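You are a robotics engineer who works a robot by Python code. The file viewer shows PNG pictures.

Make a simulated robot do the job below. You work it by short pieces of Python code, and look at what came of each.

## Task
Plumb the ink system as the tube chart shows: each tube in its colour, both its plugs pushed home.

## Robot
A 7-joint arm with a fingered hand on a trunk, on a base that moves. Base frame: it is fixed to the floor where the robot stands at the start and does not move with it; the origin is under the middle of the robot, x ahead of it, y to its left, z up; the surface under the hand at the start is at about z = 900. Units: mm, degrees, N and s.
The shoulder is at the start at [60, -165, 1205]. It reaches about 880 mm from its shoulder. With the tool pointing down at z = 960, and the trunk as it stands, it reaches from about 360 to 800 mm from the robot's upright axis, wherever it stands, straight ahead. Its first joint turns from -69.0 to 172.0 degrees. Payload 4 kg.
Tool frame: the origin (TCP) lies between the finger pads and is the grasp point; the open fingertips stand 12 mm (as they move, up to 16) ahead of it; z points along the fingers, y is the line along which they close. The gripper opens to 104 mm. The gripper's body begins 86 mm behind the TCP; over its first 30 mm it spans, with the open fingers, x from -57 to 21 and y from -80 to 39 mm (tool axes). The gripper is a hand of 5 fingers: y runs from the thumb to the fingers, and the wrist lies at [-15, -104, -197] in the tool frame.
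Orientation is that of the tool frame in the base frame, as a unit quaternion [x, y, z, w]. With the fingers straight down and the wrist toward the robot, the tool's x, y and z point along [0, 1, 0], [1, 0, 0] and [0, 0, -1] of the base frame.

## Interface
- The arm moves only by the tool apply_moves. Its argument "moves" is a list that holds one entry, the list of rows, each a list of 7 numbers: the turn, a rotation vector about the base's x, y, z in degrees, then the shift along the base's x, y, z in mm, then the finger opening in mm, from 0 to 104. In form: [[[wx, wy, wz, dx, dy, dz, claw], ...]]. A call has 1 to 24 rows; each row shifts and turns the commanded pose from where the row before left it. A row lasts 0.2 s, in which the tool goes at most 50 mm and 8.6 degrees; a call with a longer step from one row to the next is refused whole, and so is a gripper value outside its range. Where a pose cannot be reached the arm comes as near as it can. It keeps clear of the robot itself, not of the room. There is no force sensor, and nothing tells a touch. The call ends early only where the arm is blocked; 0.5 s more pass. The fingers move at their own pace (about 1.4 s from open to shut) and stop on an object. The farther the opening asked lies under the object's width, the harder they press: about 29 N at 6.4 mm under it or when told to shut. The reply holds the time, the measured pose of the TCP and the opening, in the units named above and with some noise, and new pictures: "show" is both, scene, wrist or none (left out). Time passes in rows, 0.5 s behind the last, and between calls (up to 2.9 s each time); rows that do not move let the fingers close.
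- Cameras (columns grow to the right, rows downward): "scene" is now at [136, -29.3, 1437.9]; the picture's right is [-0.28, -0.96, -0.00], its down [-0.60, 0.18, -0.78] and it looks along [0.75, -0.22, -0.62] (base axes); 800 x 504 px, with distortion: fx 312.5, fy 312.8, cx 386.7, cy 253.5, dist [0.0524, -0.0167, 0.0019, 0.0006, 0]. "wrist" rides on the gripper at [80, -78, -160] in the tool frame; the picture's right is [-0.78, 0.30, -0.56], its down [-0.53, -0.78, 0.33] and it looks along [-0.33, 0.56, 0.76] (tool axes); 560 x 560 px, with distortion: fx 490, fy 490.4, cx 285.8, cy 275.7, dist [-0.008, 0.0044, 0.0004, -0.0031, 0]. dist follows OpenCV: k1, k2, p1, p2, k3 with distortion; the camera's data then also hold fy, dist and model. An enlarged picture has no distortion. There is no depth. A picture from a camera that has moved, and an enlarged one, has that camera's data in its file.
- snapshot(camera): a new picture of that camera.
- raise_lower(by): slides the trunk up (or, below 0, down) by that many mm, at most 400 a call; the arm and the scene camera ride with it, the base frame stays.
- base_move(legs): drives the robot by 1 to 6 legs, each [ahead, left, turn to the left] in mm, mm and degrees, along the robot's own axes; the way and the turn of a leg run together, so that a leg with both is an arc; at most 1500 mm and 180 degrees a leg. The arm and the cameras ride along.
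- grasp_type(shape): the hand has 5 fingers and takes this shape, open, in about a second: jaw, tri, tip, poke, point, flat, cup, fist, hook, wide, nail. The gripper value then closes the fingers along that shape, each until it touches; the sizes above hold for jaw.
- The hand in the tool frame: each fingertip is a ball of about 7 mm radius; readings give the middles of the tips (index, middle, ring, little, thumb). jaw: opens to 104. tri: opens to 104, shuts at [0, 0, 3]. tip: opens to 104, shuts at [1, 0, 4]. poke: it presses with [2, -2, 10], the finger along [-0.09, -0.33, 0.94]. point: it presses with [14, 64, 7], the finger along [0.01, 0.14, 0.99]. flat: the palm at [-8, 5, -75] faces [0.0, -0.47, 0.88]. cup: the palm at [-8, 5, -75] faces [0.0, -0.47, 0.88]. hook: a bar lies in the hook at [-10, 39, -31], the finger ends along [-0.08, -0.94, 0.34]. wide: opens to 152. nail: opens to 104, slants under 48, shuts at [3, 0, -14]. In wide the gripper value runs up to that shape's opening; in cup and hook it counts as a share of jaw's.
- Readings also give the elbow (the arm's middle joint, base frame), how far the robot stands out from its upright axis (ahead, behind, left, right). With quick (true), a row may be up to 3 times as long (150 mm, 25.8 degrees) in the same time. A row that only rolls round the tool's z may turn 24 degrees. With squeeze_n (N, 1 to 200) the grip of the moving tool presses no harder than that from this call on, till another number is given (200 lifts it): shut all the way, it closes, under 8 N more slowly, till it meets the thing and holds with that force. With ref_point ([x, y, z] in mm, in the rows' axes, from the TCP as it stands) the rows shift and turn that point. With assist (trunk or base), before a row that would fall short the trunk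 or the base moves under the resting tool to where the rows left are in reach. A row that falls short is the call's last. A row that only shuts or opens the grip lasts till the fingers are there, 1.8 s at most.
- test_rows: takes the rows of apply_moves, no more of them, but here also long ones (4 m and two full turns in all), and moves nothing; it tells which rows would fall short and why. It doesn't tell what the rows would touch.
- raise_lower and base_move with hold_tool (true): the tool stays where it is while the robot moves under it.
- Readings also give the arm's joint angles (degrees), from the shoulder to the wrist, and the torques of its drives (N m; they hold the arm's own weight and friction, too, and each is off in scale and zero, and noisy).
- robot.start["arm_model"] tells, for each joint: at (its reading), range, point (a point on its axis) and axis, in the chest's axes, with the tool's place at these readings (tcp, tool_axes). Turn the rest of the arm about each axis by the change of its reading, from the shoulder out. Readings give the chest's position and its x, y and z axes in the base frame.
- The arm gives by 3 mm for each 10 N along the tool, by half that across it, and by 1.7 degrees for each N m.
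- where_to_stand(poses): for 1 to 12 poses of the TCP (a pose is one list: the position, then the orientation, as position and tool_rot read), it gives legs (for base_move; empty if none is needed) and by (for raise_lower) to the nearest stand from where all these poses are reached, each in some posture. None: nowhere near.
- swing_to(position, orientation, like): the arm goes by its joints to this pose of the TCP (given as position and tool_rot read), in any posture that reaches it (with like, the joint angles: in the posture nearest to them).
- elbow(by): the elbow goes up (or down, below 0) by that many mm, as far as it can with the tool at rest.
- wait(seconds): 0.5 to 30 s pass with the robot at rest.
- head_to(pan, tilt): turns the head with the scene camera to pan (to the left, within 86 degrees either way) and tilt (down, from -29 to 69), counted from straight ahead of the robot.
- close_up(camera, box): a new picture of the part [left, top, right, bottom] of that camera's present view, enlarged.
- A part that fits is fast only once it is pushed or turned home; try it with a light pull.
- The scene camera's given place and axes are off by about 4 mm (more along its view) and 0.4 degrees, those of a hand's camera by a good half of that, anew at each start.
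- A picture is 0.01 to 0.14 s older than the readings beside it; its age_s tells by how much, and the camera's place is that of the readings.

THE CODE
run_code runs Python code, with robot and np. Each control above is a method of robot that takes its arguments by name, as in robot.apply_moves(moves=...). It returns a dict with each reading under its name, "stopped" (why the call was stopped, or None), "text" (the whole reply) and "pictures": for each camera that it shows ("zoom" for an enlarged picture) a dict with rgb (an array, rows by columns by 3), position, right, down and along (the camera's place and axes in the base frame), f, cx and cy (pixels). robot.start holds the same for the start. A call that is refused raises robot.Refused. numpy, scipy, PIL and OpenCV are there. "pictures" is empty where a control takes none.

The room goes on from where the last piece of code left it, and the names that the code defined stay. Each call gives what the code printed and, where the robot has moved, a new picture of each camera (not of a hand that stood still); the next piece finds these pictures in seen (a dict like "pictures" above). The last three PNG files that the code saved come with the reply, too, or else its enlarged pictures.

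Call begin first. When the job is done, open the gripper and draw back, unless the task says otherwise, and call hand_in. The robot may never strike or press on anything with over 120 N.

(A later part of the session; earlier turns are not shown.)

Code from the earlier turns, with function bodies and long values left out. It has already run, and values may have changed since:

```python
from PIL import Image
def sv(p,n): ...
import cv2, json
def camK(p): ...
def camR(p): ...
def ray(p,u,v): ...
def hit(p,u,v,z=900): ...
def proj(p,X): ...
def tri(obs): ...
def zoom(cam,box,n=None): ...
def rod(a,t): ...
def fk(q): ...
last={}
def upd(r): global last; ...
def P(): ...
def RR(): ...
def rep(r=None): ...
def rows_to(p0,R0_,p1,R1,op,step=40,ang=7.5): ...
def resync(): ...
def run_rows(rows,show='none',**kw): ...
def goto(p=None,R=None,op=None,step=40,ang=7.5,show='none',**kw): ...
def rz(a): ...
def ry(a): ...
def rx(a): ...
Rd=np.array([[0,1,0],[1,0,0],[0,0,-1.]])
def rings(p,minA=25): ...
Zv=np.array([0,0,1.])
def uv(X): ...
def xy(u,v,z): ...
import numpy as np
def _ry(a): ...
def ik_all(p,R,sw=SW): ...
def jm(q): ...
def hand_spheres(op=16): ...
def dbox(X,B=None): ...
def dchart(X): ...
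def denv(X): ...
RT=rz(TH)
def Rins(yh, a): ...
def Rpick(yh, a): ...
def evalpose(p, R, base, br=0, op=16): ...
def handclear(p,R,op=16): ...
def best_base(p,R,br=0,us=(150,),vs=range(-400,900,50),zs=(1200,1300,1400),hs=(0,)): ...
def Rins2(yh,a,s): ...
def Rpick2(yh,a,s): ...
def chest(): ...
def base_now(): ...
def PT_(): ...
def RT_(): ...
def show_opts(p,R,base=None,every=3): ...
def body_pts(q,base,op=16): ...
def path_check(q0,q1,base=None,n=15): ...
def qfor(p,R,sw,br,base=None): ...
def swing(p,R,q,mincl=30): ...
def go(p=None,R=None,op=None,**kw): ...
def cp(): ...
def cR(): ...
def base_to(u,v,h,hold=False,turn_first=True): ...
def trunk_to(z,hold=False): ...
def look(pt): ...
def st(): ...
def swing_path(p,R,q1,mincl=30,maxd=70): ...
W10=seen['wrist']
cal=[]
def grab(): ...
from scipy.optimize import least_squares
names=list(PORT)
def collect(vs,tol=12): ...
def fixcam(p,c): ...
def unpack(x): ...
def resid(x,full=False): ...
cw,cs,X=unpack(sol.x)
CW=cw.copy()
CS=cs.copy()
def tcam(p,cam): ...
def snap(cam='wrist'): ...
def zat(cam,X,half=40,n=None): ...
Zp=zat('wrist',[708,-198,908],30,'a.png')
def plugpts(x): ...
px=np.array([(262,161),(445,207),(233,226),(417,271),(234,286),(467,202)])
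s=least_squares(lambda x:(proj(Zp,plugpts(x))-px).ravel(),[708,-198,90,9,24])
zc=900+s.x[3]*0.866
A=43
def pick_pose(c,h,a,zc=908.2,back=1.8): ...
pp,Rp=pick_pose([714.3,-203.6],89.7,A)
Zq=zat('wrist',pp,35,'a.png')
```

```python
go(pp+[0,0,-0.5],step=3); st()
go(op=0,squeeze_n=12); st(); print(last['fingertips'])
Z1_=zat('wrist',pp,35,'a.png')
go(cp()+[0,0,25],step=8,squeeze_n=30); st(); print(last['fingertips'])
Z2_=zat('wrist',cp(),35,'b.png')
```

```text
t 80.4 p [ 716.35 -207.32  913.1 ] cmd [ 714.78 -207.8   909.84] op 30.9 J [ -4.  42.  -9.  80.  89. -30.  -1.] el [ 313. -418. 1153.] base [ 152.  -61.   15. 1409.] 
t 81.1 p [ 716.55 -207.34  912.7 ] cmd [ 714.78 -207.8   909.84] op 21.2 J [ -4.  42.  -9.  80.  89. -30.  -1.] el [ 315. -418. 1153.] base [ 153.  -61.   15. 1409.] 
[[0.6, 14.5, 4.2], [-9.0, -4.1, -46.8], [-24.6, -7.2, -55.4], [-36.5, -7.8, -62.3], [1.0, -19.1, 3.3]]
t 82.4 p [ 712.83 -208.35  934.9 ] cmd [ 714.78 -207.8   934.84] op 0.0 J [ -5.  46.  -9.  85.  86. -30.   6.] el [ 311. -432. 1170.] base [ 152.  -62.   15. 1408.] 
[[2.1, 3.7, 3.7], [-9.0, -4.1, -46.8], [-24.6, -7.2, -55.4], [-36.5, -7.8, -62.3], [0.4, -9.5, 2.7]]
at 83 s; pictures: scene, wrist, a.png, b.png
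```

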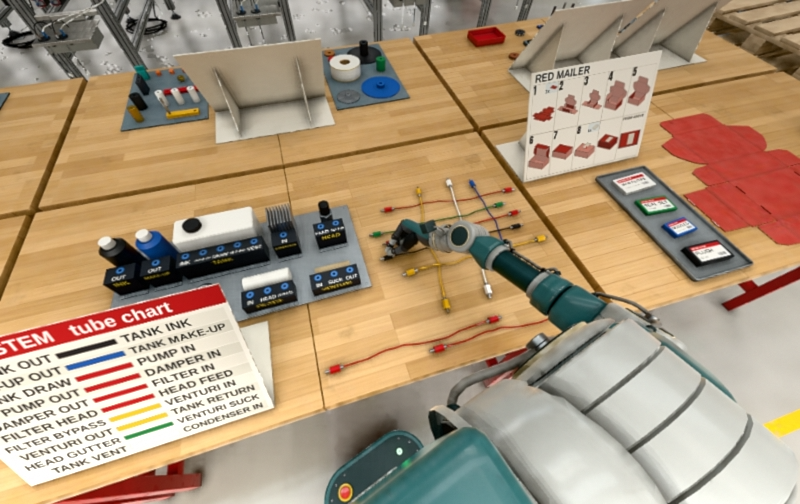

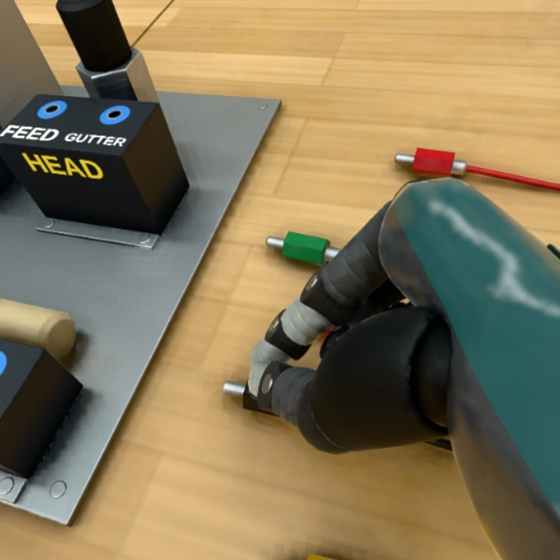

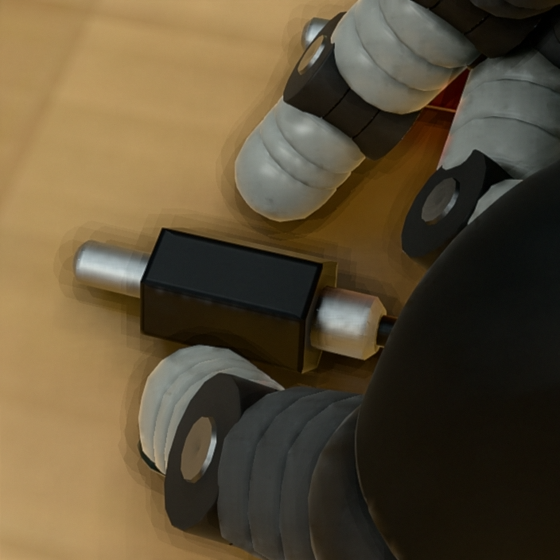

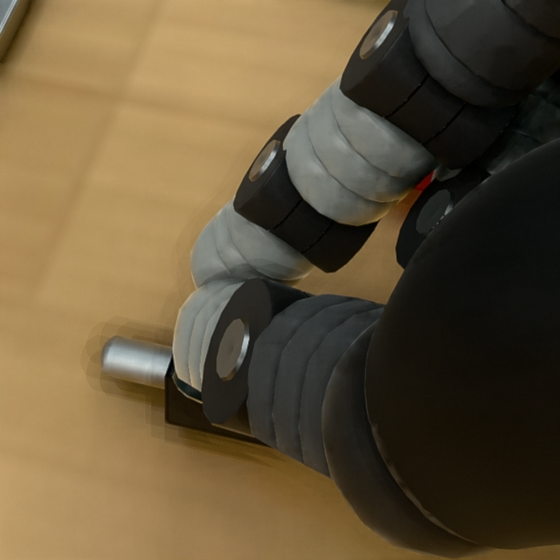

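```python
def plane_z(p1,p2,zs=np.arange(894,908.1,0.5),reg=None):
    U,V=np.meshgrid(np.arange(*reg[0],0.5),np.arange(*reg[1],0.5)); out=[]
    for z in zs:
        X=np.c_[U.ravel(),V.ravel(),np.full(U.size,z)]; ims=[]
        for p in (p1,p2):
            m=proj(p,X).reshape(*U.shape,2).astype(np.float32); g=cv2.remap(p['rgb'].astype(np.float32).mean(2),m[...,0],m[...,1],cv2.INTER_LINEAR); ims.append(cv2.GaussianBlur(g,(0,0),1.5)-cv2.GaussianBlur(g,(0,0),8))
        out.append(np.corrcoef(ims[0].ravel(),ims[1].ravel())[0,1])
    return zs[np.argmax(out)],max(out)
print(tri([(Zp,160,197),(Zq,78,258),(tcam(W10,'wrist'),72,385),(Z2_,103,352),(tcam(cal[2],'wrist'),264,494)]))
print(tri([(Zp,160,197),(tcam(W10,'wrist'),72,385)]))
for a,b in [(cal[0],cal[2]),(cal[1],W10),(cal[0],W10)]:
    print(plane_z(tcam(a,'wrist'),tcam(b,'wrist'),reg=((940,1020),(-120,-30))))
```

```text
(array([ 713.07, -180.41,  907.88]), array([0.94, 0.47, 1.55, 2.89, 3.17]))
(array([ 712.52, -181.74,  909.74]), array([0.54, 0.54]))
(np.float64(900.5), np.float64(0.24766134413557397))
(np.float64(899.5), np.float64(0.2019897784184384))
(np.float64(901.0), np.float64(0.9758669861427812))
at 83 s; pictures: none, as the robot has not moved
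```

```python
def grip(op,n=6,**kw):
    return run_rows([[0,0,0,0,0,0,float(op)]]*n,**kw)
grip(30,4)
pp,Rp=pick_pose([713.8,-203.6],89.7,A,zc=909.5)
go(pp+[0,0,6],step=8); go(pp,step=3); st()
grip(0,8,squeeze_n=15); st(); print(last['fingertips'])
Z1_=zat('wrist',pp,35,'a.png')
go(cp()+[0,0,20],step=5); st(); print(last['fingertips'])
Z2_=zat('wrist',cp(),35,'b.png')
```

```text
t 86.8 p [ 713.8  -208.66  911.6 ] cmd [ 714.28 -207.8   911.64] op 29.0 J [ -4.  42.  -9.  81.  89. -30.  -1.] el [ 313. -421. 1155.] base [ 152.  -62.   15. 1408.] 
t 88.9 p [ 714.23 -207.39  914.3 ] cmd [ 714.28 -207.8   911.64] op 9.7 J [ -4.  42.  -9.  81.  89. -30.  -1.] el [ 313. -421. 1155.] base [ 151.  -61.   15. 1407.] 
[[7.9, 5.7, 3.2], [-8.8, -3.3, -54.6], [-25.0, -6.2, -62.2], [-35.7, -7.9, -67.7], [1.8, -9.1, 1.4]]
t 90.6 p [ 714.43 -209.33  930.2 ] cmd [ 714.28 -207.8   931.64] op 0.0 J [ -5.  45.  -9.  84.  87. -30.   4.] el [ 315. -429. 1162.] base [ 152.  -62.   15. 1408.] 
[[0.8, 4.5, 5.2], [-8.9, -4.4, -46.9], [-24.9, -6.8, -56.2], [-36.3, -7.6, -62.4], [-0.9, -8.4, 2.8]]
at 91 s; pictures: scene, wrist, a.png, b.png
```

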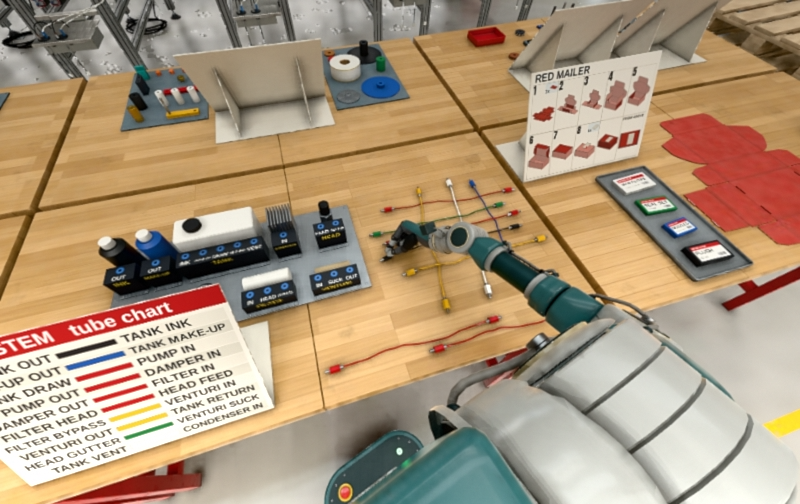

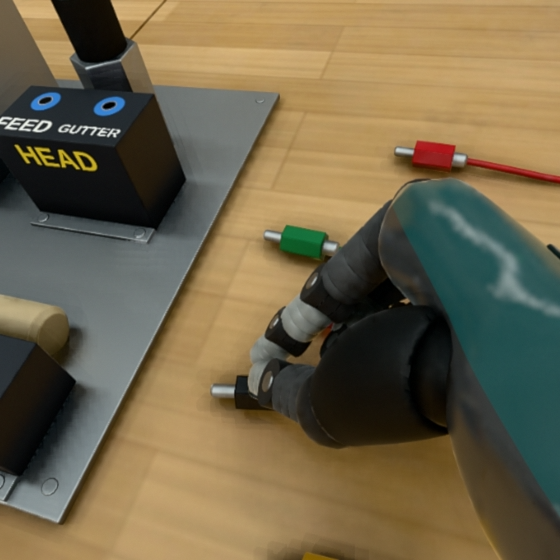

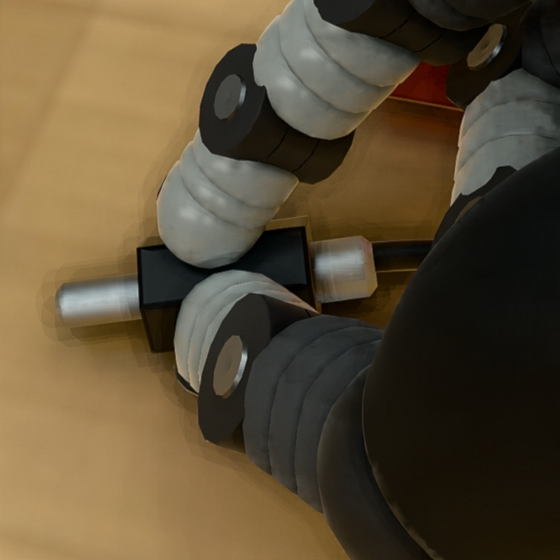

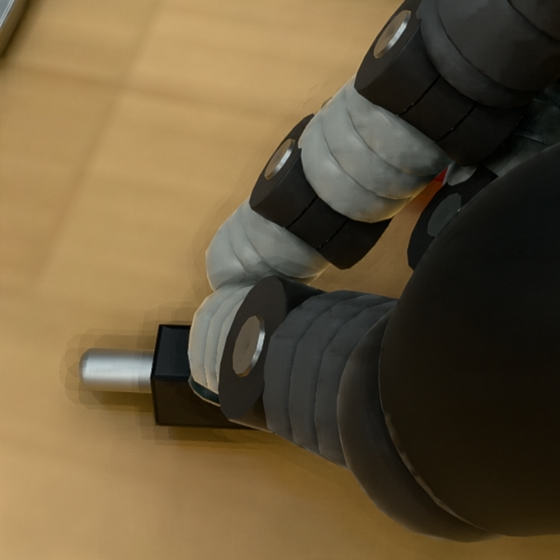

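```python
def tq(): return np.array(last['joint torques'])
def wrench(dt):
    c,C=chest(); p,R,pts,ax=fk(last['joint angles']); J=np.array([np.cross(ax[i],p-pts[i]) for i in range(7)])/1000
    return -C@np.linalg.lstsq(J[:4],dt[:4],rcond=None)[0]
grip(26,4)
go(cp()+[0,0,40]); 
for a in (43,20,0):
    go([590,-120,960],Rpick(0,a)); go([590,-120,922],step=15); go([590,-120,918],step=2); t0=tq(); print('a',a)
    for z in np.arange(916,905,-1.5):
        go([590,-120,z],step=2); F=wrench(tq()-t0); print(z,PT_(),F,last['fingertips'][0],last['fingertips'][4],last['fingertips'][3])
        if np.linalg.norm(F)>14: break
    zat('scene',cp()+[0,-30,10],60,'abc'[[43,20,0].index(a)]+'.png')
    go([590,-120,960])
```

```text
a 43
916.0 [ 588.87 -120.11  916.4 ] [-0.82 -0.42  0.76] [-0.2, 19.1, 3.6] [-0.2, -20.8, 3.0] [-36.3, -7.6, -62.4]
914.5 [ 590.84 -120.52  915.  ] [-0.12 -0.14  0.23] [-0.2, 19.1, 3.6] [-0.2, -20.8, 3.0] [-36.3, -7.6, -62.4]
913.0 [ 590.49 -119.08  913.5 ] [0.82 1.04 0.15] [-0.2, 19.1, 3.6] [-0.2, -20.8, 3.0] [-36.3, -7.6, -62.4]
911.5 [ 592.32 -120.78  912.4 ] [1.15 0.85 0.27] [0.1, 18.5, 3.9] [-0.1, -20.9, 2.1] [-36.3, -7.6, -62.4]
910.0 [ 592.39 -121.08  912.5 ] [-1.31 -3.64  5.67] [-0.1, 20.5, 4.1] [1.0, -21.1, 3.6] [-36.3, -7.6, -62.4]
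908.5 [ 592.13 -119.75  911.3 ] [ 1.72 -1.23  5.23] [-0.1, 20.5, 4.1] [1.1, -21.1, 3.8] [-36.3, -7.6, -62.4]
907.0 [ 592.13 -119.75  911.3 ] [-0.64 -2.72  8.79] [-0.1, 20.5, 4.1] [1.1, -21.1, 3.8] [-36.3, -7.6, -62.4]
905.5 [ 592.22 -119.86  910.6 ] [ 2.23 -1.36  9.01] [-0.1, 20.5, 4.1] [1.2, -22.0, 2.1] [-36.3, -7.6, -62.4]
a 20
916.0 [ 589.56 -119.28  916.4 ] [ 0.24 -0.03  0.31] [-0.1, 20.5, 4.1] [-0.2, -20.1, 3.6] [-36.3, -7.6, -62.4]
914.5 [ 590.71 -119.8   913.5 ] [ 1.95  0.86 -0.59] [-0.1, 20.5, 4.1] [-0.2, -20.1, 3.6] [-36.3, -7.6, -62.4]
913.0 [ 589.01 -119.72  913.6 ] [ 1.29  0.36 -0.12] [-0.1, 20.5, 4.1] [1.0, -20.8, 3.5] [-36.3, -7.6, -62.4]
911.5 [ 589.15 -119.34  913.3 ] [2.52 0.8  0.58] [-0.1, 20.5, 4.1] [0.3, -20.5, 2.0] [-36.3, -7.6, -62.4]
910.0 [ 590.85 -120.42  913.1 ] [2.68 0.27 4.33] [-0.1, 20.5, 4.1] [-0.6, -21.0, 3.2] [-36.3, -7.6, -62.4]
908.5 [ 590.85 -120.42  913.1 ] [ 0.7  -0.71  7.22] [-0.1, 20.5, 4.1] [-0.6, -21.0, 3.2] [-36.3, -7.6, -62.4]
907.0 [ 590.84 -120.52  911.9 ] [ 1.95 -0.61  6.89] [1.6, 18.9, 3.9] [0.9, -21.7, 3.7] [-36.3, -7.6, -62.4]
905.5 [ 589.79 -119.    911.9 ] [-0.04 -1.11  9.89] [0.0, 19.7, 4.3] [0.0, -20.9, 2.4] [-36.3, -7.6, -62.4]
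a 0
916.0 [ 589.16 -119.24  916.3 ] [ 3.14  2.78 -3.52] [0.0, 19.7, 4.3] [0.0, -20.9, 2.4] [-36.3, -7.6, -62.4]
914.5 [ 589.66 -118.38  914.7 ] [ 2.1   2.46 -2.29] [0.0, 19.7, 4.3] [0.0, -20.9, 2.4] [-36.3, -7.6, -62.4]
913.0 [ 590.07 -120.14  912.7 ] [ 2.19  1.79 -2.49] [0.0, 19.7, 4.3] [0.0, -20.9, 2.4] [-36.3, -7.6, -62.4]
911.5 [ 590.16 -120.25  912.2 ] [ 1.51  2.71 -0.97] [0.0, 19.7, 4.3] [0.0, -20.9, 2.4] [-36.3, -7.6, -62.4]
910.0 [ 590.25 -118.45  912.1 ] [2.45 0.3  0.58] [0.0, 19.7, 4.3] [0.0, -20.9, 2.4] [-36.3, -7.6, -62.4]
908.5 [ 590.45 -118.47  912.  ] [1.21 0.08 1.94] [0.0, 19.7, 4.3] [0.0, -20.9, 2.4] [-36.3, -7.6, -62.4]
907.0 [ 590.6  -119.89  912.4 ] [ 3.5  -0.46  3.78] [0.7, 18.8, 4.7] [0.0, -20.9, 2.4] [-36.3, -7.6, -62.4]
905.5 [ 590.12 -118.73  912.2 ] [-0.67 -1.25  9.52] [0.6, 19.3, 3.9] [0.0, -20.9, 2.4] [-36.3, -7.6, -62.4]
at 120 s; pictures: scene, wrist, a.png, b.png, c.png
```

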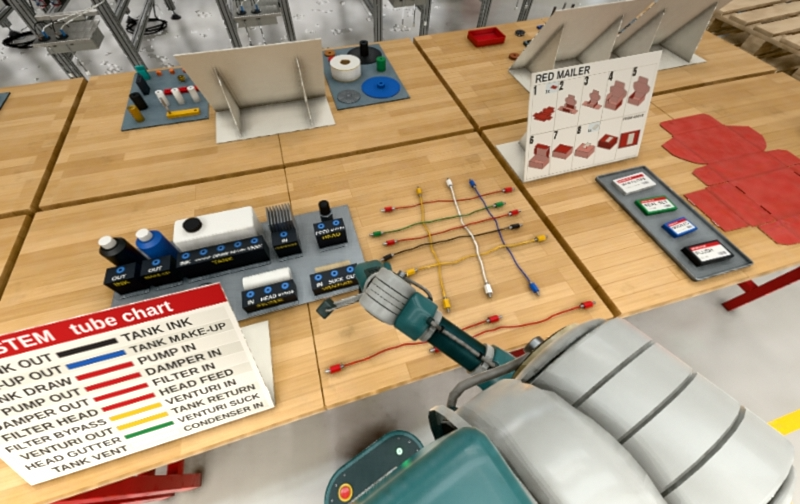

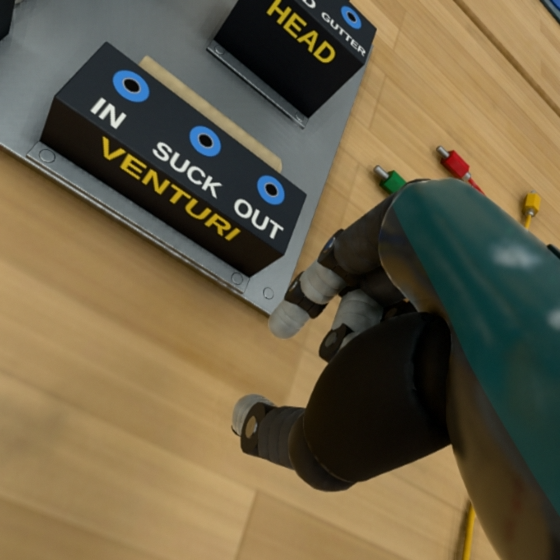

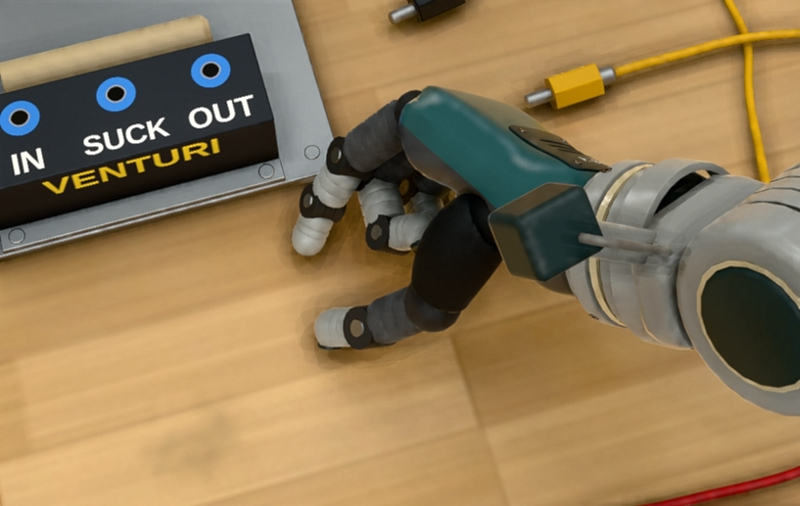

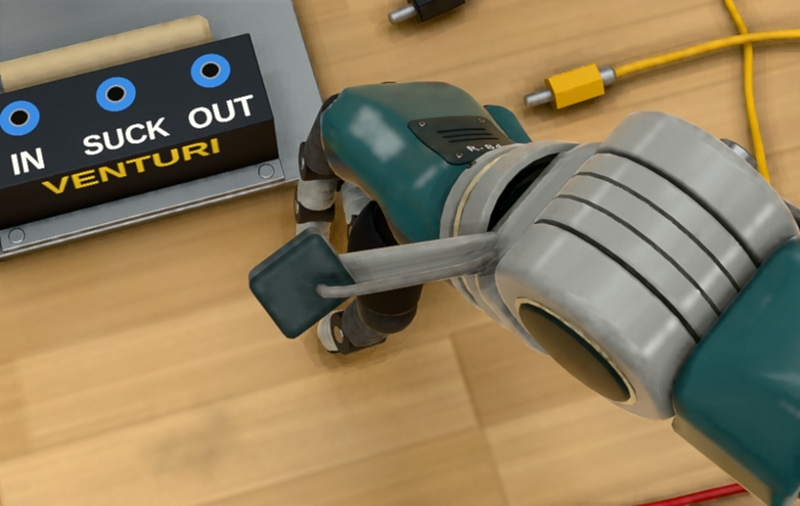

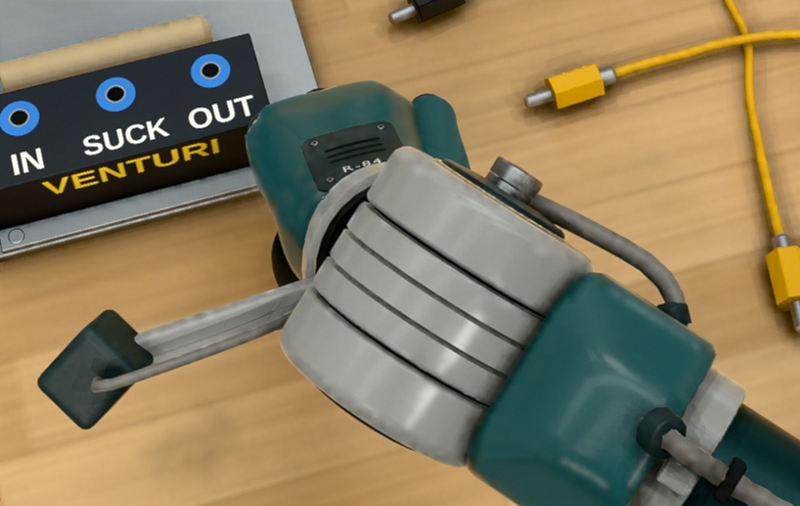

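```python
from scipy.optimize import minimize
RC,LB,LT,LF=7.85,21.5,12.0,8.0
ZAX=901+RC*0.866
def colmask(im,col):
    r_,g_,b_=[cv2.GaussianBlur(im[...,i].astype(np.float32),(0,0),1)+1 for i in range(3)]
    mx=np.maximum(np.maximum(r_,g_),b_)
    m={'red':(r_>2.1*g_)&(r_>50),'green':(g_>1.15*r_)&(g_>1.15*b_),'blue':(b_>1.25*r_)&(b_>1.05*g_),'black':(mx<62),
       'yellow':(b_<0.27*r_)&(r_>100)&(g_>0.55*r_),'white':(b_>0.66*r_)&(mx>120),'metal':(b_>0.72*r_)&(b_<1.2*r_)&(g_<1.15*r_)&(mx>75)}[col]
    return m.astype(np.float32)
def plug_geom(c,d,n,roll=0):
    m=np.cross(d,n); a6=np.radians(np.arange(6)*60+roll); a12=np.radians(np.arange(12)*30)
    ring=lambda s,r,a: c+d*s+r*(np.cos(a)[:,None]*n+np.sin(a)[:,None]*m)
    return (np.r_[ring(LB/2,RC,a6),ring(-LB/2,RC,a6)],np.r_[ring(LB/2,3,a12),ring(LB/2+LT-1.2,3,a12),ring(LB/2+LT,2,a12)],np.r_[ring(-LB/2,4,a12),ring(-LB/2-LF+1.5,4,a12),ring(-LB/2-LF,2.8,a12)])
def pproj(p,X):
    c=(X-p['position'])@camR(p).T; return c[:,:2]/c[:,2:]*p['f']+[p['cx'],p['cy']]
def hullof(p,X): return cv2.convexHull((pproj(p,X)*16).astype(np.int32))
def plug_score(p,mb,mm,G):
    lab=np.zeros(mb.shape,np.uint8); hs=[hullof(p,g) for g in G]
    dist=[np.linalg.norm(g.mean(0)-p['position']) for g in G]
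    for i in np.argsort(dist)[::-1]: cv2.fillConvexPoly(lab,hs[i],1 if i==0 else 2,8,4)
    return float(mb[lab==1].sum()+1.5*mm[lab==2].sum())
def draw_plug(p,G,im=None):
    im=p['rgb'].copy() if im is None else im
    for g in G: cv2.polylines(im,[hullof(p,g)],True,(255,0,255),1,cv2.LINE_AA,4)
    return im
def flatG(x,z=None):
    d=rz(x[2])@[1,0,0]; return plug_geom(np.array([x[0],x[1],ZAX if z is None else z]),d,np.cross(Zv,d))
def find_plug(p,col,c0,h0,dh=40,z=None,n='a.png',rad=25):
    mb=colmask(p['rgb'],col); mm=colmask(p['rgb'],'metal'); zz=ZAX if z is None else z
    f=(np.array([*c0[:2],zz])-p['position'])@p['along']; ppm=p['f']/f
    k=int(ppm*7)|1; er=cv2.blur(mb,(k,k)); yy,xx=np.mgrid[:mb.shape[0],:mb.shape[1]]; u0,v0=pproj(p,np.array([[*c0[:2],zz]]))[0]
    er=er*(np.hypot(xx-u0,yy-v0)<rad*ppm); er2=cv2.blur(er,(k,k)); iy,ix=np.unravel_index(er2.argmax(),er2.shape); c=hit(p,ix,iy,zz)
    mb=mb-0.5; mm=mm-0.4
    F=lambda x:-plug_score(p,mb,mm,flatG(x,z))/ppm**2
    best=None
    for h in sorted(np.arange(h0-dh,h0+dh+1,10),key=lambda h:F([c[0],c[1],h]))[:3]:
        x0=np.array([c[0],c[1],h]); s=minimize(F,x0,method='Nelder-Mead',options=dict(initial_simplex=np.r_[[x0],x0+np.diag([2,2,8])],xatol=0.05,fatol=0.05,maxfev=250))
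        if best is None or s.fun<best.fun: best=s
    if n: Image.fromarray(draw_plug(p,flatG(best.x,z))).save(n)
    return best.x,-best.fun
go([620,-160,980],Rpick(0,20)); go([714,-240,960],Rpick(0,A),op=30)
Zp=zat('wrist',[714,-201,908],32)
x,sc=find_plug(Zp,'black',[714,-201],105); print(x,sc)
```

```text
[ 709.95 -202.62   99.35] 232.54143727004904
at 123 s; pictures: scene, wrist, a.png
```

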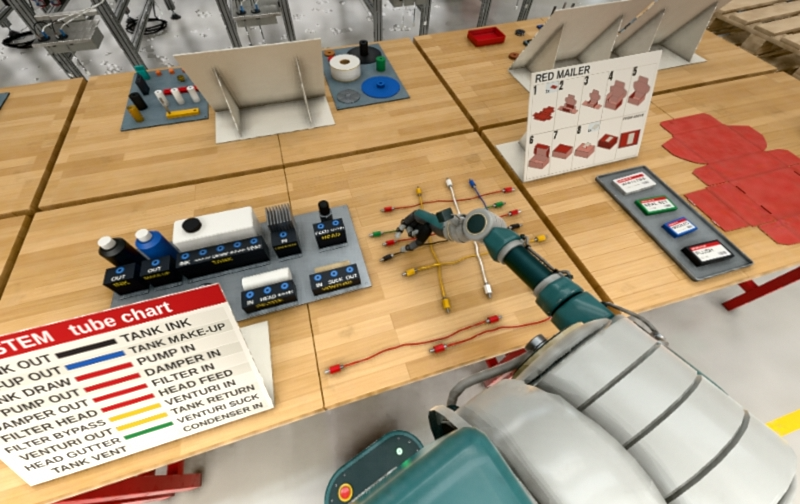

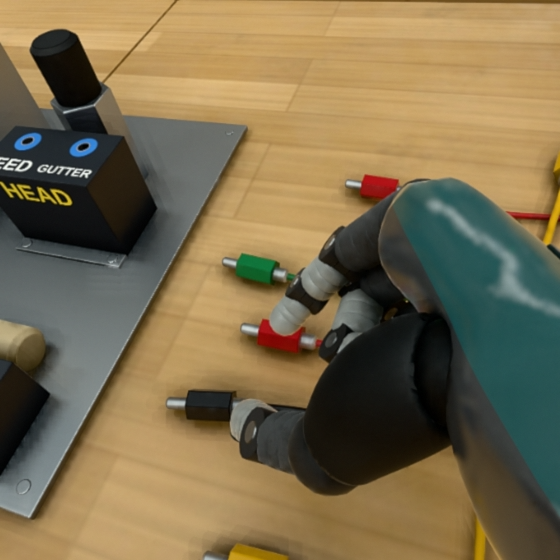

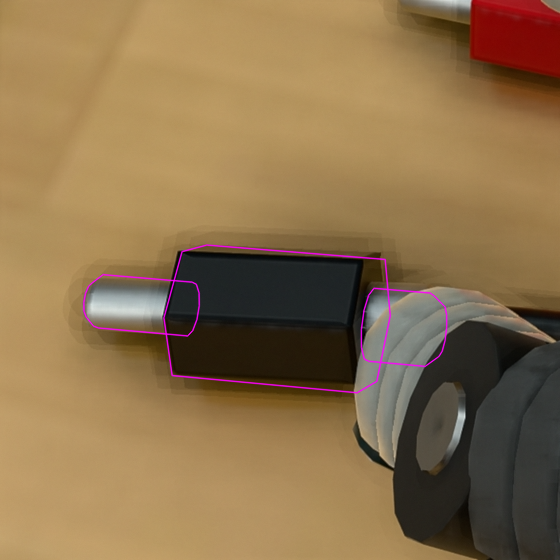

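```python
def pick_pose(c,h,a,zc=907.5,back=1.0,roll=3):
    R=rz(h-90)@ry(roll)@rx(a)@Rd; d=rz(h)@[1,0,0]
    ball=np.array([c[0],c[1],zc])-d*back
    return ball-R@np.array([0.3,-0.5,3.2]),R
def mosaic(ims,n,cols=3,s=380):
    ims=[cv2.resize(i,(s,s),interpolation=cv2.INTER_AREA) for i in ims]
    while len(ims)%cols: ims.append(np.zeros_like(ims[0]))
    Image.fromarray(np.vstack([np.hstack(ims[i:i+cols]) for i in range(0,len(ims),cols)])).save(n)
def ft(): return np.array(last['fingertips'])[[0,4]].tolist()
pp,Rp=pick_pose(x,100.5,A)
go(pp+[0,0,20],Rp,op=28,step=20); go(pp+[0,0,5],step=8); go(pp,step=2.5); st()
ims=[]
for op in (28,22,18,14.5,11,0):
    grip(op,4,squeeze_n=6); print(op,last['opening'],PT_(),ft()); ims.append(zat('wrist',pp,30)['rgb'])
mosaic(ims,'a.png')
```

```text
t 126.1 p [ 713.39 -205.9   911.6 ] cmd [ 711.17 -205.86  909.61] op 28.2 J [  2.  38.  -4.  74.  90. -48. -12.] el [ 336. -396. 1137.] base [ 153.  -60.   15. 1407.] 
28 28.9 [ 712.46 -206.1   912.9 ] [[-0.2, 20.4, 3.7], [-0.6, -21.8, 2.7]]
22 16.7 [ 713.11 -207.58  911.3 ] [[1.2, 12.3, 3.0], [-0.4, -15.6, 2.9]]
18 18.8 [ 713.13 -207.38  911.  ] [[1.2, 12.3, 3.0], [-0.4, -15.6, 2.9]]
14.5 15.7 [ 713.04 -207.27  911.  ] [[0.5, 11.5, 3.2], [-0.1, -12.6, 2.4]]
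11 15.8 [ 713.04 -207.27  911.  ] [[0.5, 11.5, 3.2], [-0.1, -12.6, 2.4]]
0 15.8 [ 713.04 -207.27  911.  ] [[0.5, 11.5, 3.2], [-0.1, -12.6, 2.4]]
at 133 s; pictures: scene, wrist, a.png
```

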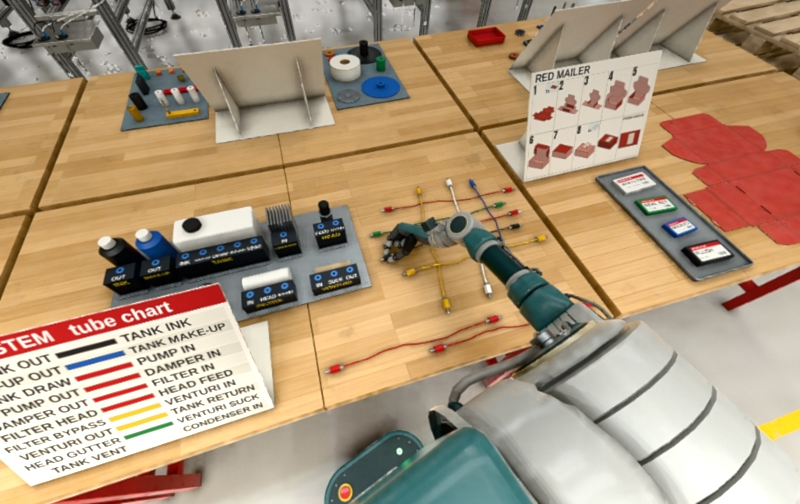

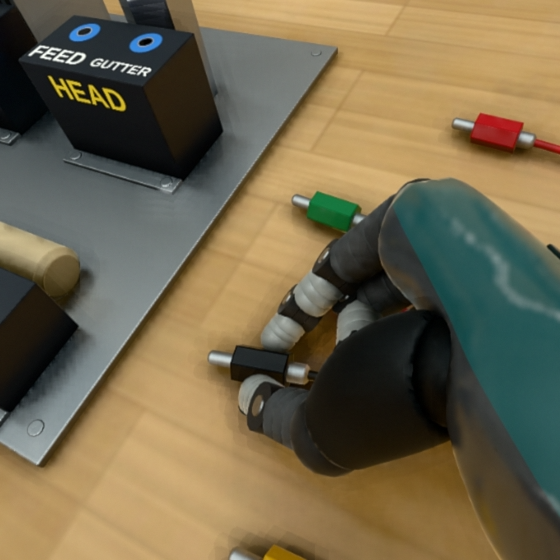

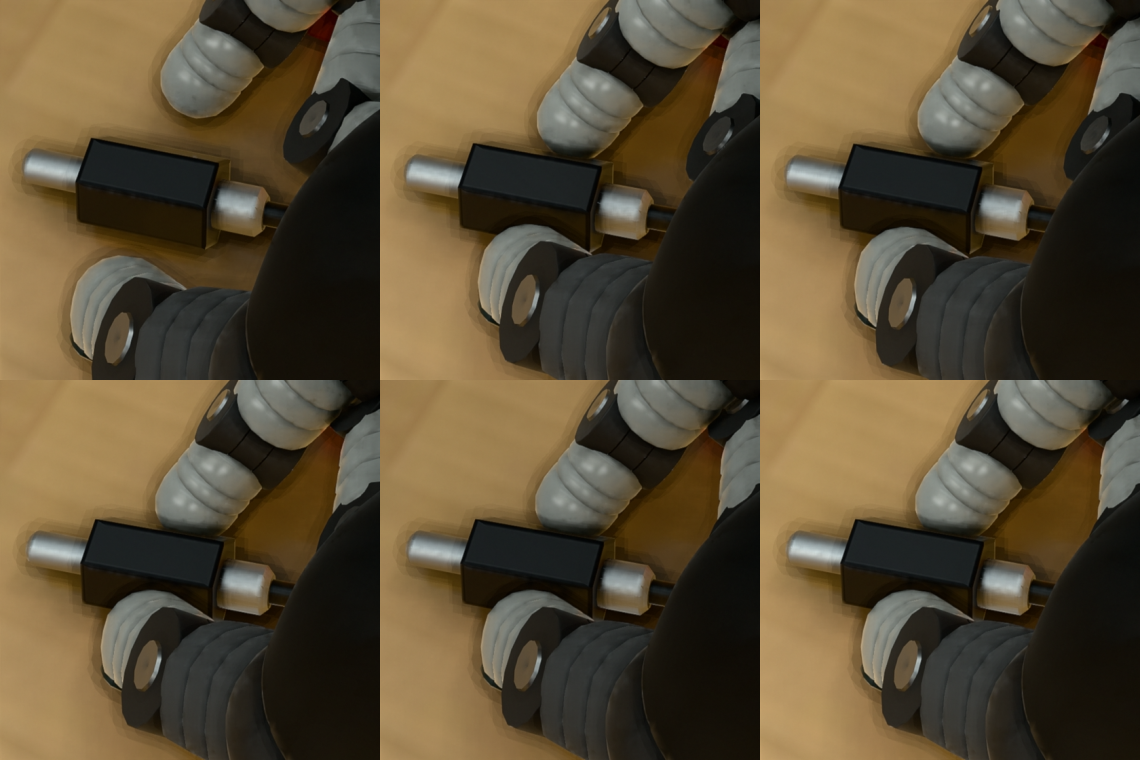

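```python
go(cp()+[0,0,18],step=4); ims=[]
for sq in (6,9,12):
    grip(0,4,squeeze_n=sq); print(sq,last['opening'],PT_(),ft()); ims.append(zat('wrist',cp(),30)['rgb'])
mosaic(ims,'a.png'); Zs=zat('scene',cp()+[0,-20,0],50,'b.png')
```

```text
6 0.2 [ 711.21 -204.56  927.8 ] [[2.0, 5.5, 5.5], [-0.3, -5.2, 3.3]]
9 0.2 [ 711.21 -204.56  927.8 ] [[1.0, 5.0, 4.2], [-1.1, -4.3, 2.6]]
12 0.2 [ 711.21 -204.56  927.8 ] [[5.5, 4.7, 4.6], [-0.2, -2.8, 3.3]]
at 139 s; pictures: scene, wrist, a.png, b.png
```

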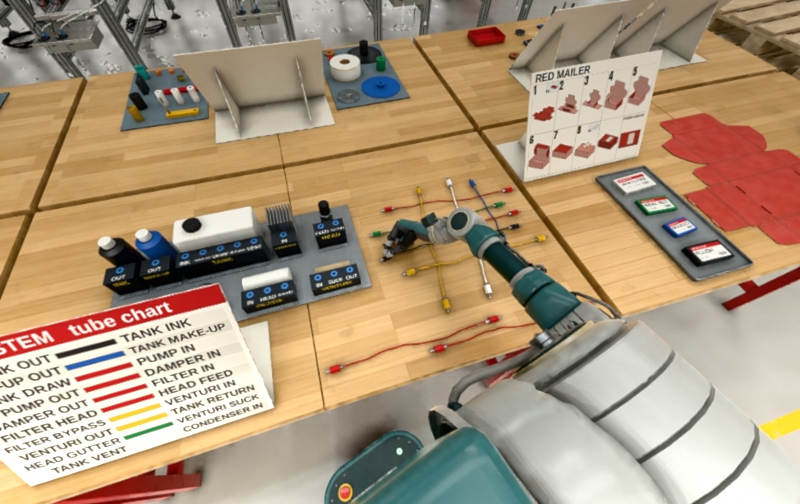

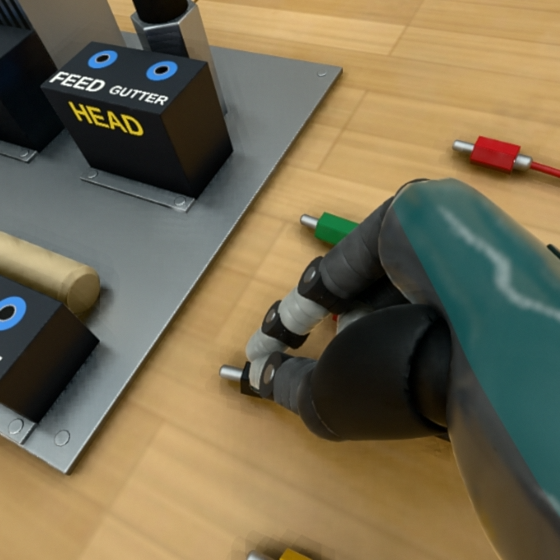

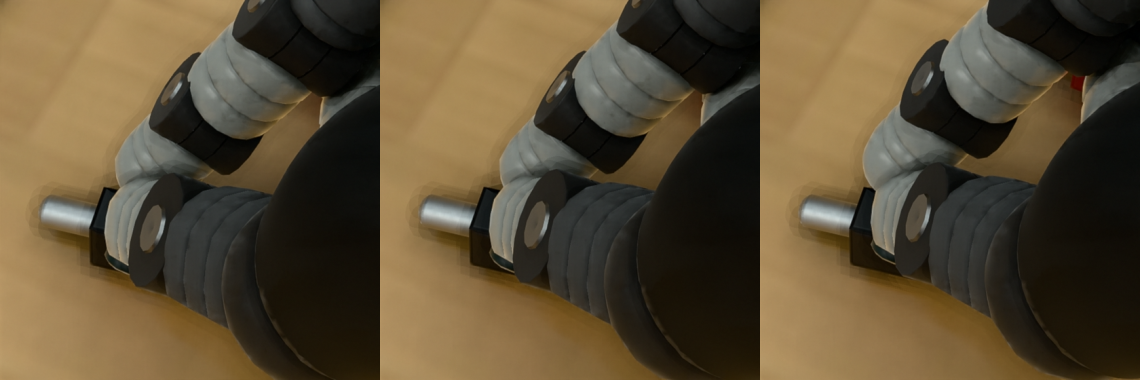

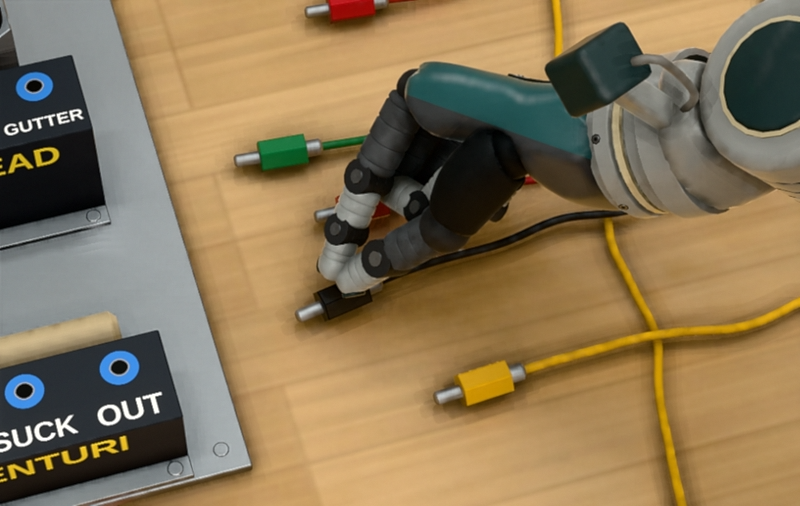

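```python
go(cp()+[0,0,60],op=20,squeeze_n=8); go([620,-150,1150],Rpick(30,30))
S=snap('scene'); pv=np.array([590,-150,1230.]); xx=S['position']-pv; xx/=np.linalg.norm(xx); yy=np.cross(Zv,xx); yy/=-np.linalg.norm(yy); Rv=np.c_[xx,yy,np.cross(xx,yy)]
print(Rv); show_opts(pv,Rv)
```

```text
[[-0.62  0.25 -0.74]
 [ 0.16  0.97  0.19]
 [ 0.77 -0.   -0.64]]
0 45.0 [  31.   47.   -9.   94.  115. -108.   -6.] jm 7.0 cl 254.0 E [ 448. -403. 1216.]
0 60.0 [ 35.  57. -23.  94. 124. -98. -12.] jm 17.0 cl 300.0 E [ 447. -439. 1262.]
0 75.0 [ 48.  66. -45.  94. 133. -89. -19.] jm 26.0 cl 354.0 E [ 450. -463. 1316.]
0 90.0 [ 74.  71. -80.  94. 144. -81. -27.] jm 20.0 cl 369.0 E [ 455. -472. 1375.]
0 105.0 [ 105.   69. -120.   94.  156.  -76.  -37.] jm 8.0 cl 369.0 E [ 464. -466. 1433.]
1 75.0 [ 48.  66. -45.  94. -47.  89. 161.] jm 11.0 cl 354.0 E [ 450. -463. 1316.]
1 90.0 [ 74.  71. -80.  94. -36.  81. 153.] jm 19.0 cl 369.0 E [ 455. -472. 1375.]
1 105.0 [ 105.   69. -120.   94.  -24.   76.  143.] jm 27.0 cl 369.0 E [ 464. -466. 1433.]
1 135.0 [-49. 128.  15.  94.   2.  71. 120.] jm 17.0 cl 369.0 E [ 488. -410. 1534.]
1 150.0 [-46. 139.   3.  94.  16.  73. 108.] jm 8.0 cl 369.0 E [ 502. -365. 1570.]
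at 141 s; pictures: scene, wrist
```

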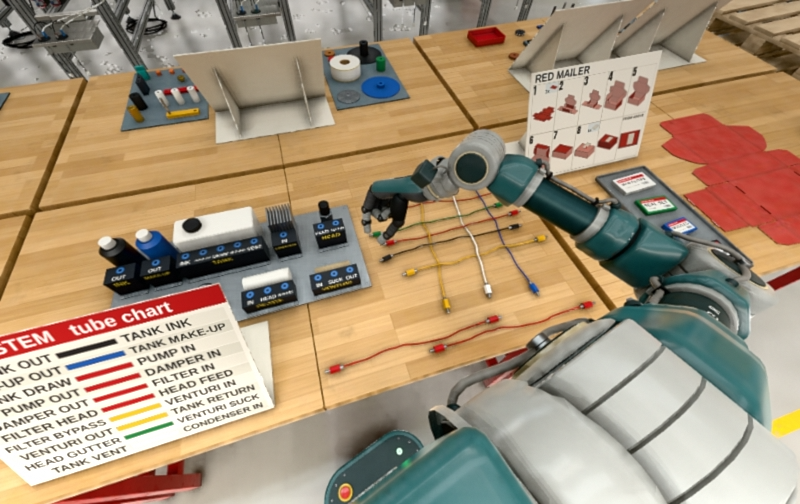

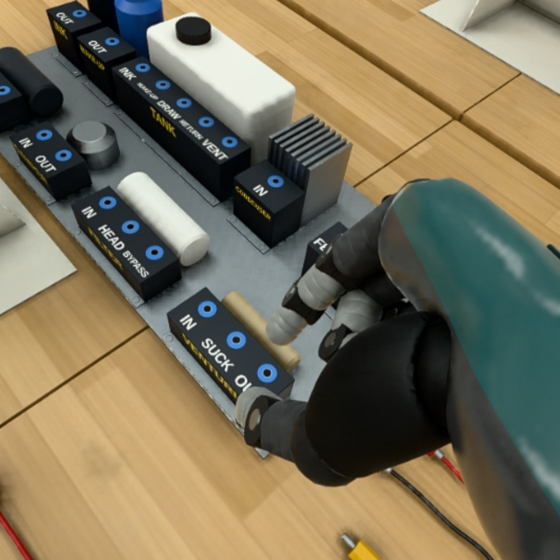

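```python
for ang in (-60,-40,40,60):
    R=Rv@rx(ang); o=evalpose(pv,R,base_now(),0); print(ang,R[:,2],o[0][18].round(),o[0][21].round())
R=Rv@rx(-50) if (Rv@rx(-50))[1,2]>(Rv@rx(50))[1,2] else Rv@rx(50)
go(pv,R); st()
ims=[]
for sh,op in (('tip',17),('nail',26),('nail',15)):
    if last['shape']!=sh: upd(robot.grasp_type(shape=sh))
    grip(op,7); z=zat('scene',PT_()+RT_()@[0,0,-20],45)
    Y,Zz=np.meshgrid(np.arange(-50,50,0.2),np.arange(-65,20,0.2)); X=np.c_[np.zeros(Y.size),Y.ravel(),Zz.ravel()]@RT_().T+PT_()
    m=pproj(z,X).reshape(*Y.shape,2).astype(np.float32); im=cv2.remap(z['rgb'],m[...,0],m[...,1],cv2.INTER_LINEAR)
    for g in range(0,500,50): cv2.line(im,(g,0),(g,425),(255,255,0),1) if g==250 else None
    for g in range(25,425,50): cv2.line(im,(0,g),(20,g),(255,255,0),1)
    cv2.line(im,(0,325),(500,325),(255,255,0),1)
    for f in (0,4,1,2,3): t=last['fingertips'][f]; cv2.circle(im,(int((t[1]+50)*5),int((t[2]+65)*5)),35,(255,0,255),1)
    ims.append(im); print(sh,last['opening'],last['fingertips'])
Image.fromarray(np.hstack(ims)).save('a.png')
```

```text
-60 [-0.15  0.93 -0.32] [-24.  46.  22. 115. 139. -50. -33.] [-31.  58.  18. 115. 157. -43. -48.]
-40 [-0.4   0.77 -0.49] [-10.  55.  14. 109. 132. -66. -22.] [-15.  66.  10. 109. 145. -57. -32.]
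40 [-0.73 -0.47 -0.49] [  59.   42.  -47.   81.  114. -128.  -10.] [  70.   47.  -67.   81.  122. -119.  -15.]
60 [-0.59 -0.74 -0.32] [  61.   33.  -53.   78.  109. -141.  -10.] [  71.   38.  -71.   78.  116. -132.  -15.]
t 142.9 p [ 590.76 -148.06 1229.9 ] cmd [ 590. -150. 1230.] op 22.1 J [-12.  40.  23. 113. 123. -67. -17.] el [ 276. -422. 1152.] base [ 152.  -61.   15. 1407.] 
tip 17.6 [[0.9, 14.1, 4.8], [-9.4, -3.6, -47.1], [-24.6, -7.1, -54.9], [-35.8, -7.5, -61.8], [-0.5, -15.8, 2.6]]
nail 26.8 [[3.6, 19.8, -14.8], [-9.4, -3.6, -47.1], [-24.6, -7.1, -54.9], [-36.6, -8.3, -60.9], [2.7, -21.2, -15.4]]
nail 15.4 [[3.1, 15.0, -14.5], [-9.4, -3.6, -47.1], [-24.6, -7.1, -54.9], [-36.5, -8.2, -62.1], [2.0, -15.1, -15.7]]
at 151 s; pictures: scene, wrist, a.png
```

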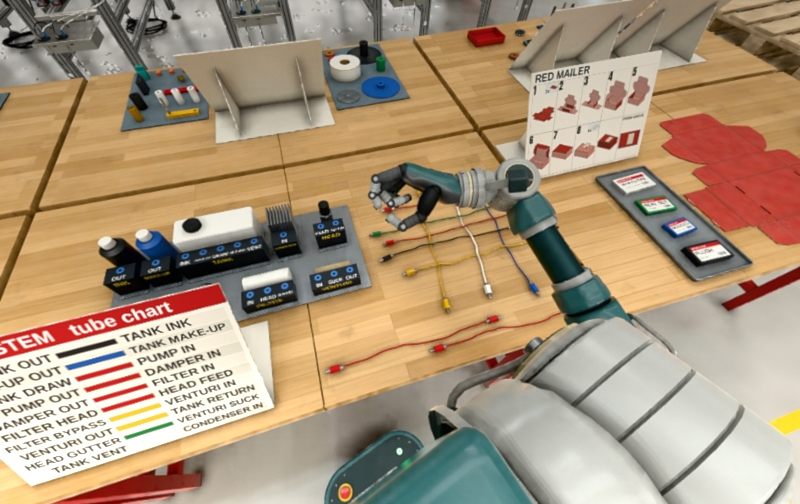

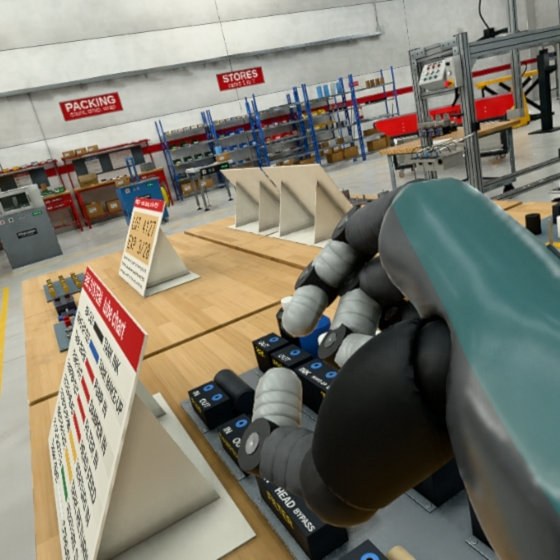

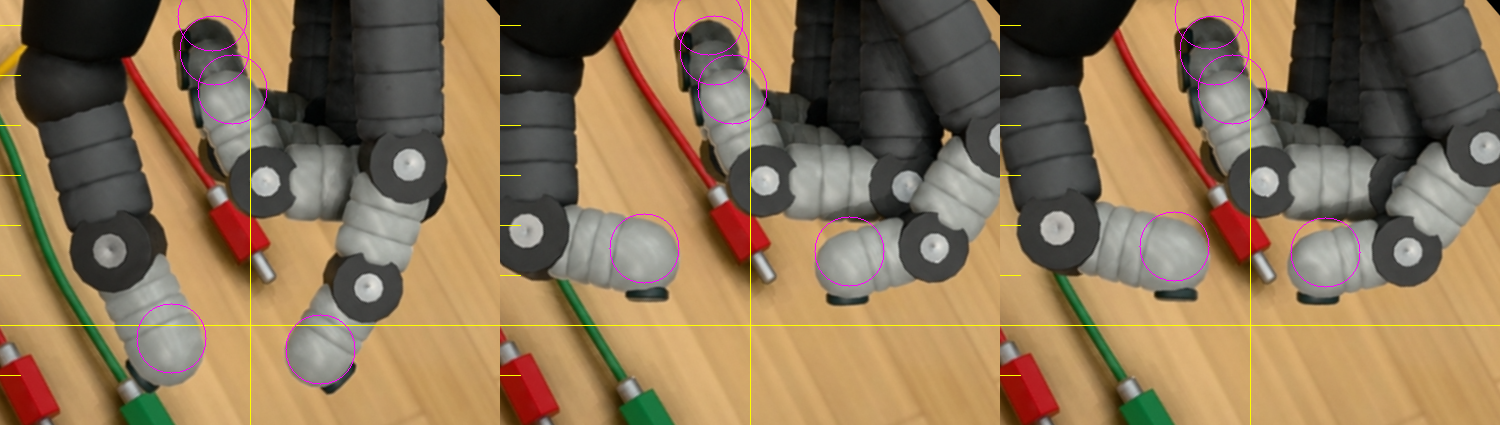

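```python
upd(robot.grasp_type(shape='tip')); grip(30,6)
def hover_pose(c,h,a,z=None):
    R=Rpick(h-90,a); d=rz(h)@[1,0,0]; n=np.cross(d,Zv)
    return np.array([c[0],c[1],(ZAX if z is None else z)+45])-d*45-n*8,R
def locate(col,c,h,a=43,n='a.png',dh=30,z=None):
    p,R=hover_pose(c,h,a,z); go(p,R,op=30); Zp=zat('wrist',[c[0],c[1],ZAX if z is None else z],34)
    x,sc=find_plug(Zp,col,c,h,dh,z=z,n=n); print('plug',x,round(sc)); return x
go([680,-220,1050],Rpick(10,43))
x=locate('black',x,100,n='b.png')
pp,Rp=pick_pose(x,x[2],A)
go(pp+[0,0,20],Rp,op=26,step=20); go(pp+[0,0,5],step=8); go(pp,step=2.5); st()
grip(0,8,squeeze_n=5); ims=[]
for i in range(6):
    if i: go(cp()+[0,0,1.5])
    print(i,last['opening'],PT_(),ft()); ims.append(zat('wrist',PT_(),25)['rgb'])
mosaic(ims,'a.png')
```

```text
plug [ 709.72 -200.06  101.64] 182
t 161.2 p [ 711.96 -202.23  912.9 ] cmd [ 711.01 -203.27  909.61] op 24.6 J [  2.  38.  -4.  73.  90. -49. -13.] el [ 334. -393. 1138.] base [ 152.  -60.   15. 1408.] 
0 9.2 [ 713.44 -202.48  911.6 ] [[0.9, 11.8, 4.2], [0.3, -12.9, 3.0]]
1 9.2 [ 713.54 -202.49  911.7 ] [[1.5, 11.5, 3.8], [0.3, -12.9, 3.0]]
2 10.1 [ 711.58 -201.99  912.8 ] [[1.5, 11.5, 3.8], [0.2, -14.0, 3.5]]
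3 7.4 [ 711.3  -201.86  912.6 ] [[1.2, 10.0, 5.1], [0.4, -12.6, 2.5]]
4 7.2 [ 712.19 -201.95  915.7 ] [[0.2, 9.4, 4.4], [0.9, -10.7, 2.0]]
5 7.2 [ 712.77 -201.21  916.4 ] [[0.9, 6.8, 3.2], [1.5, -9.7, 2.3]]
at 167 s; pictures: scene, wrist, b.png, a.png
```

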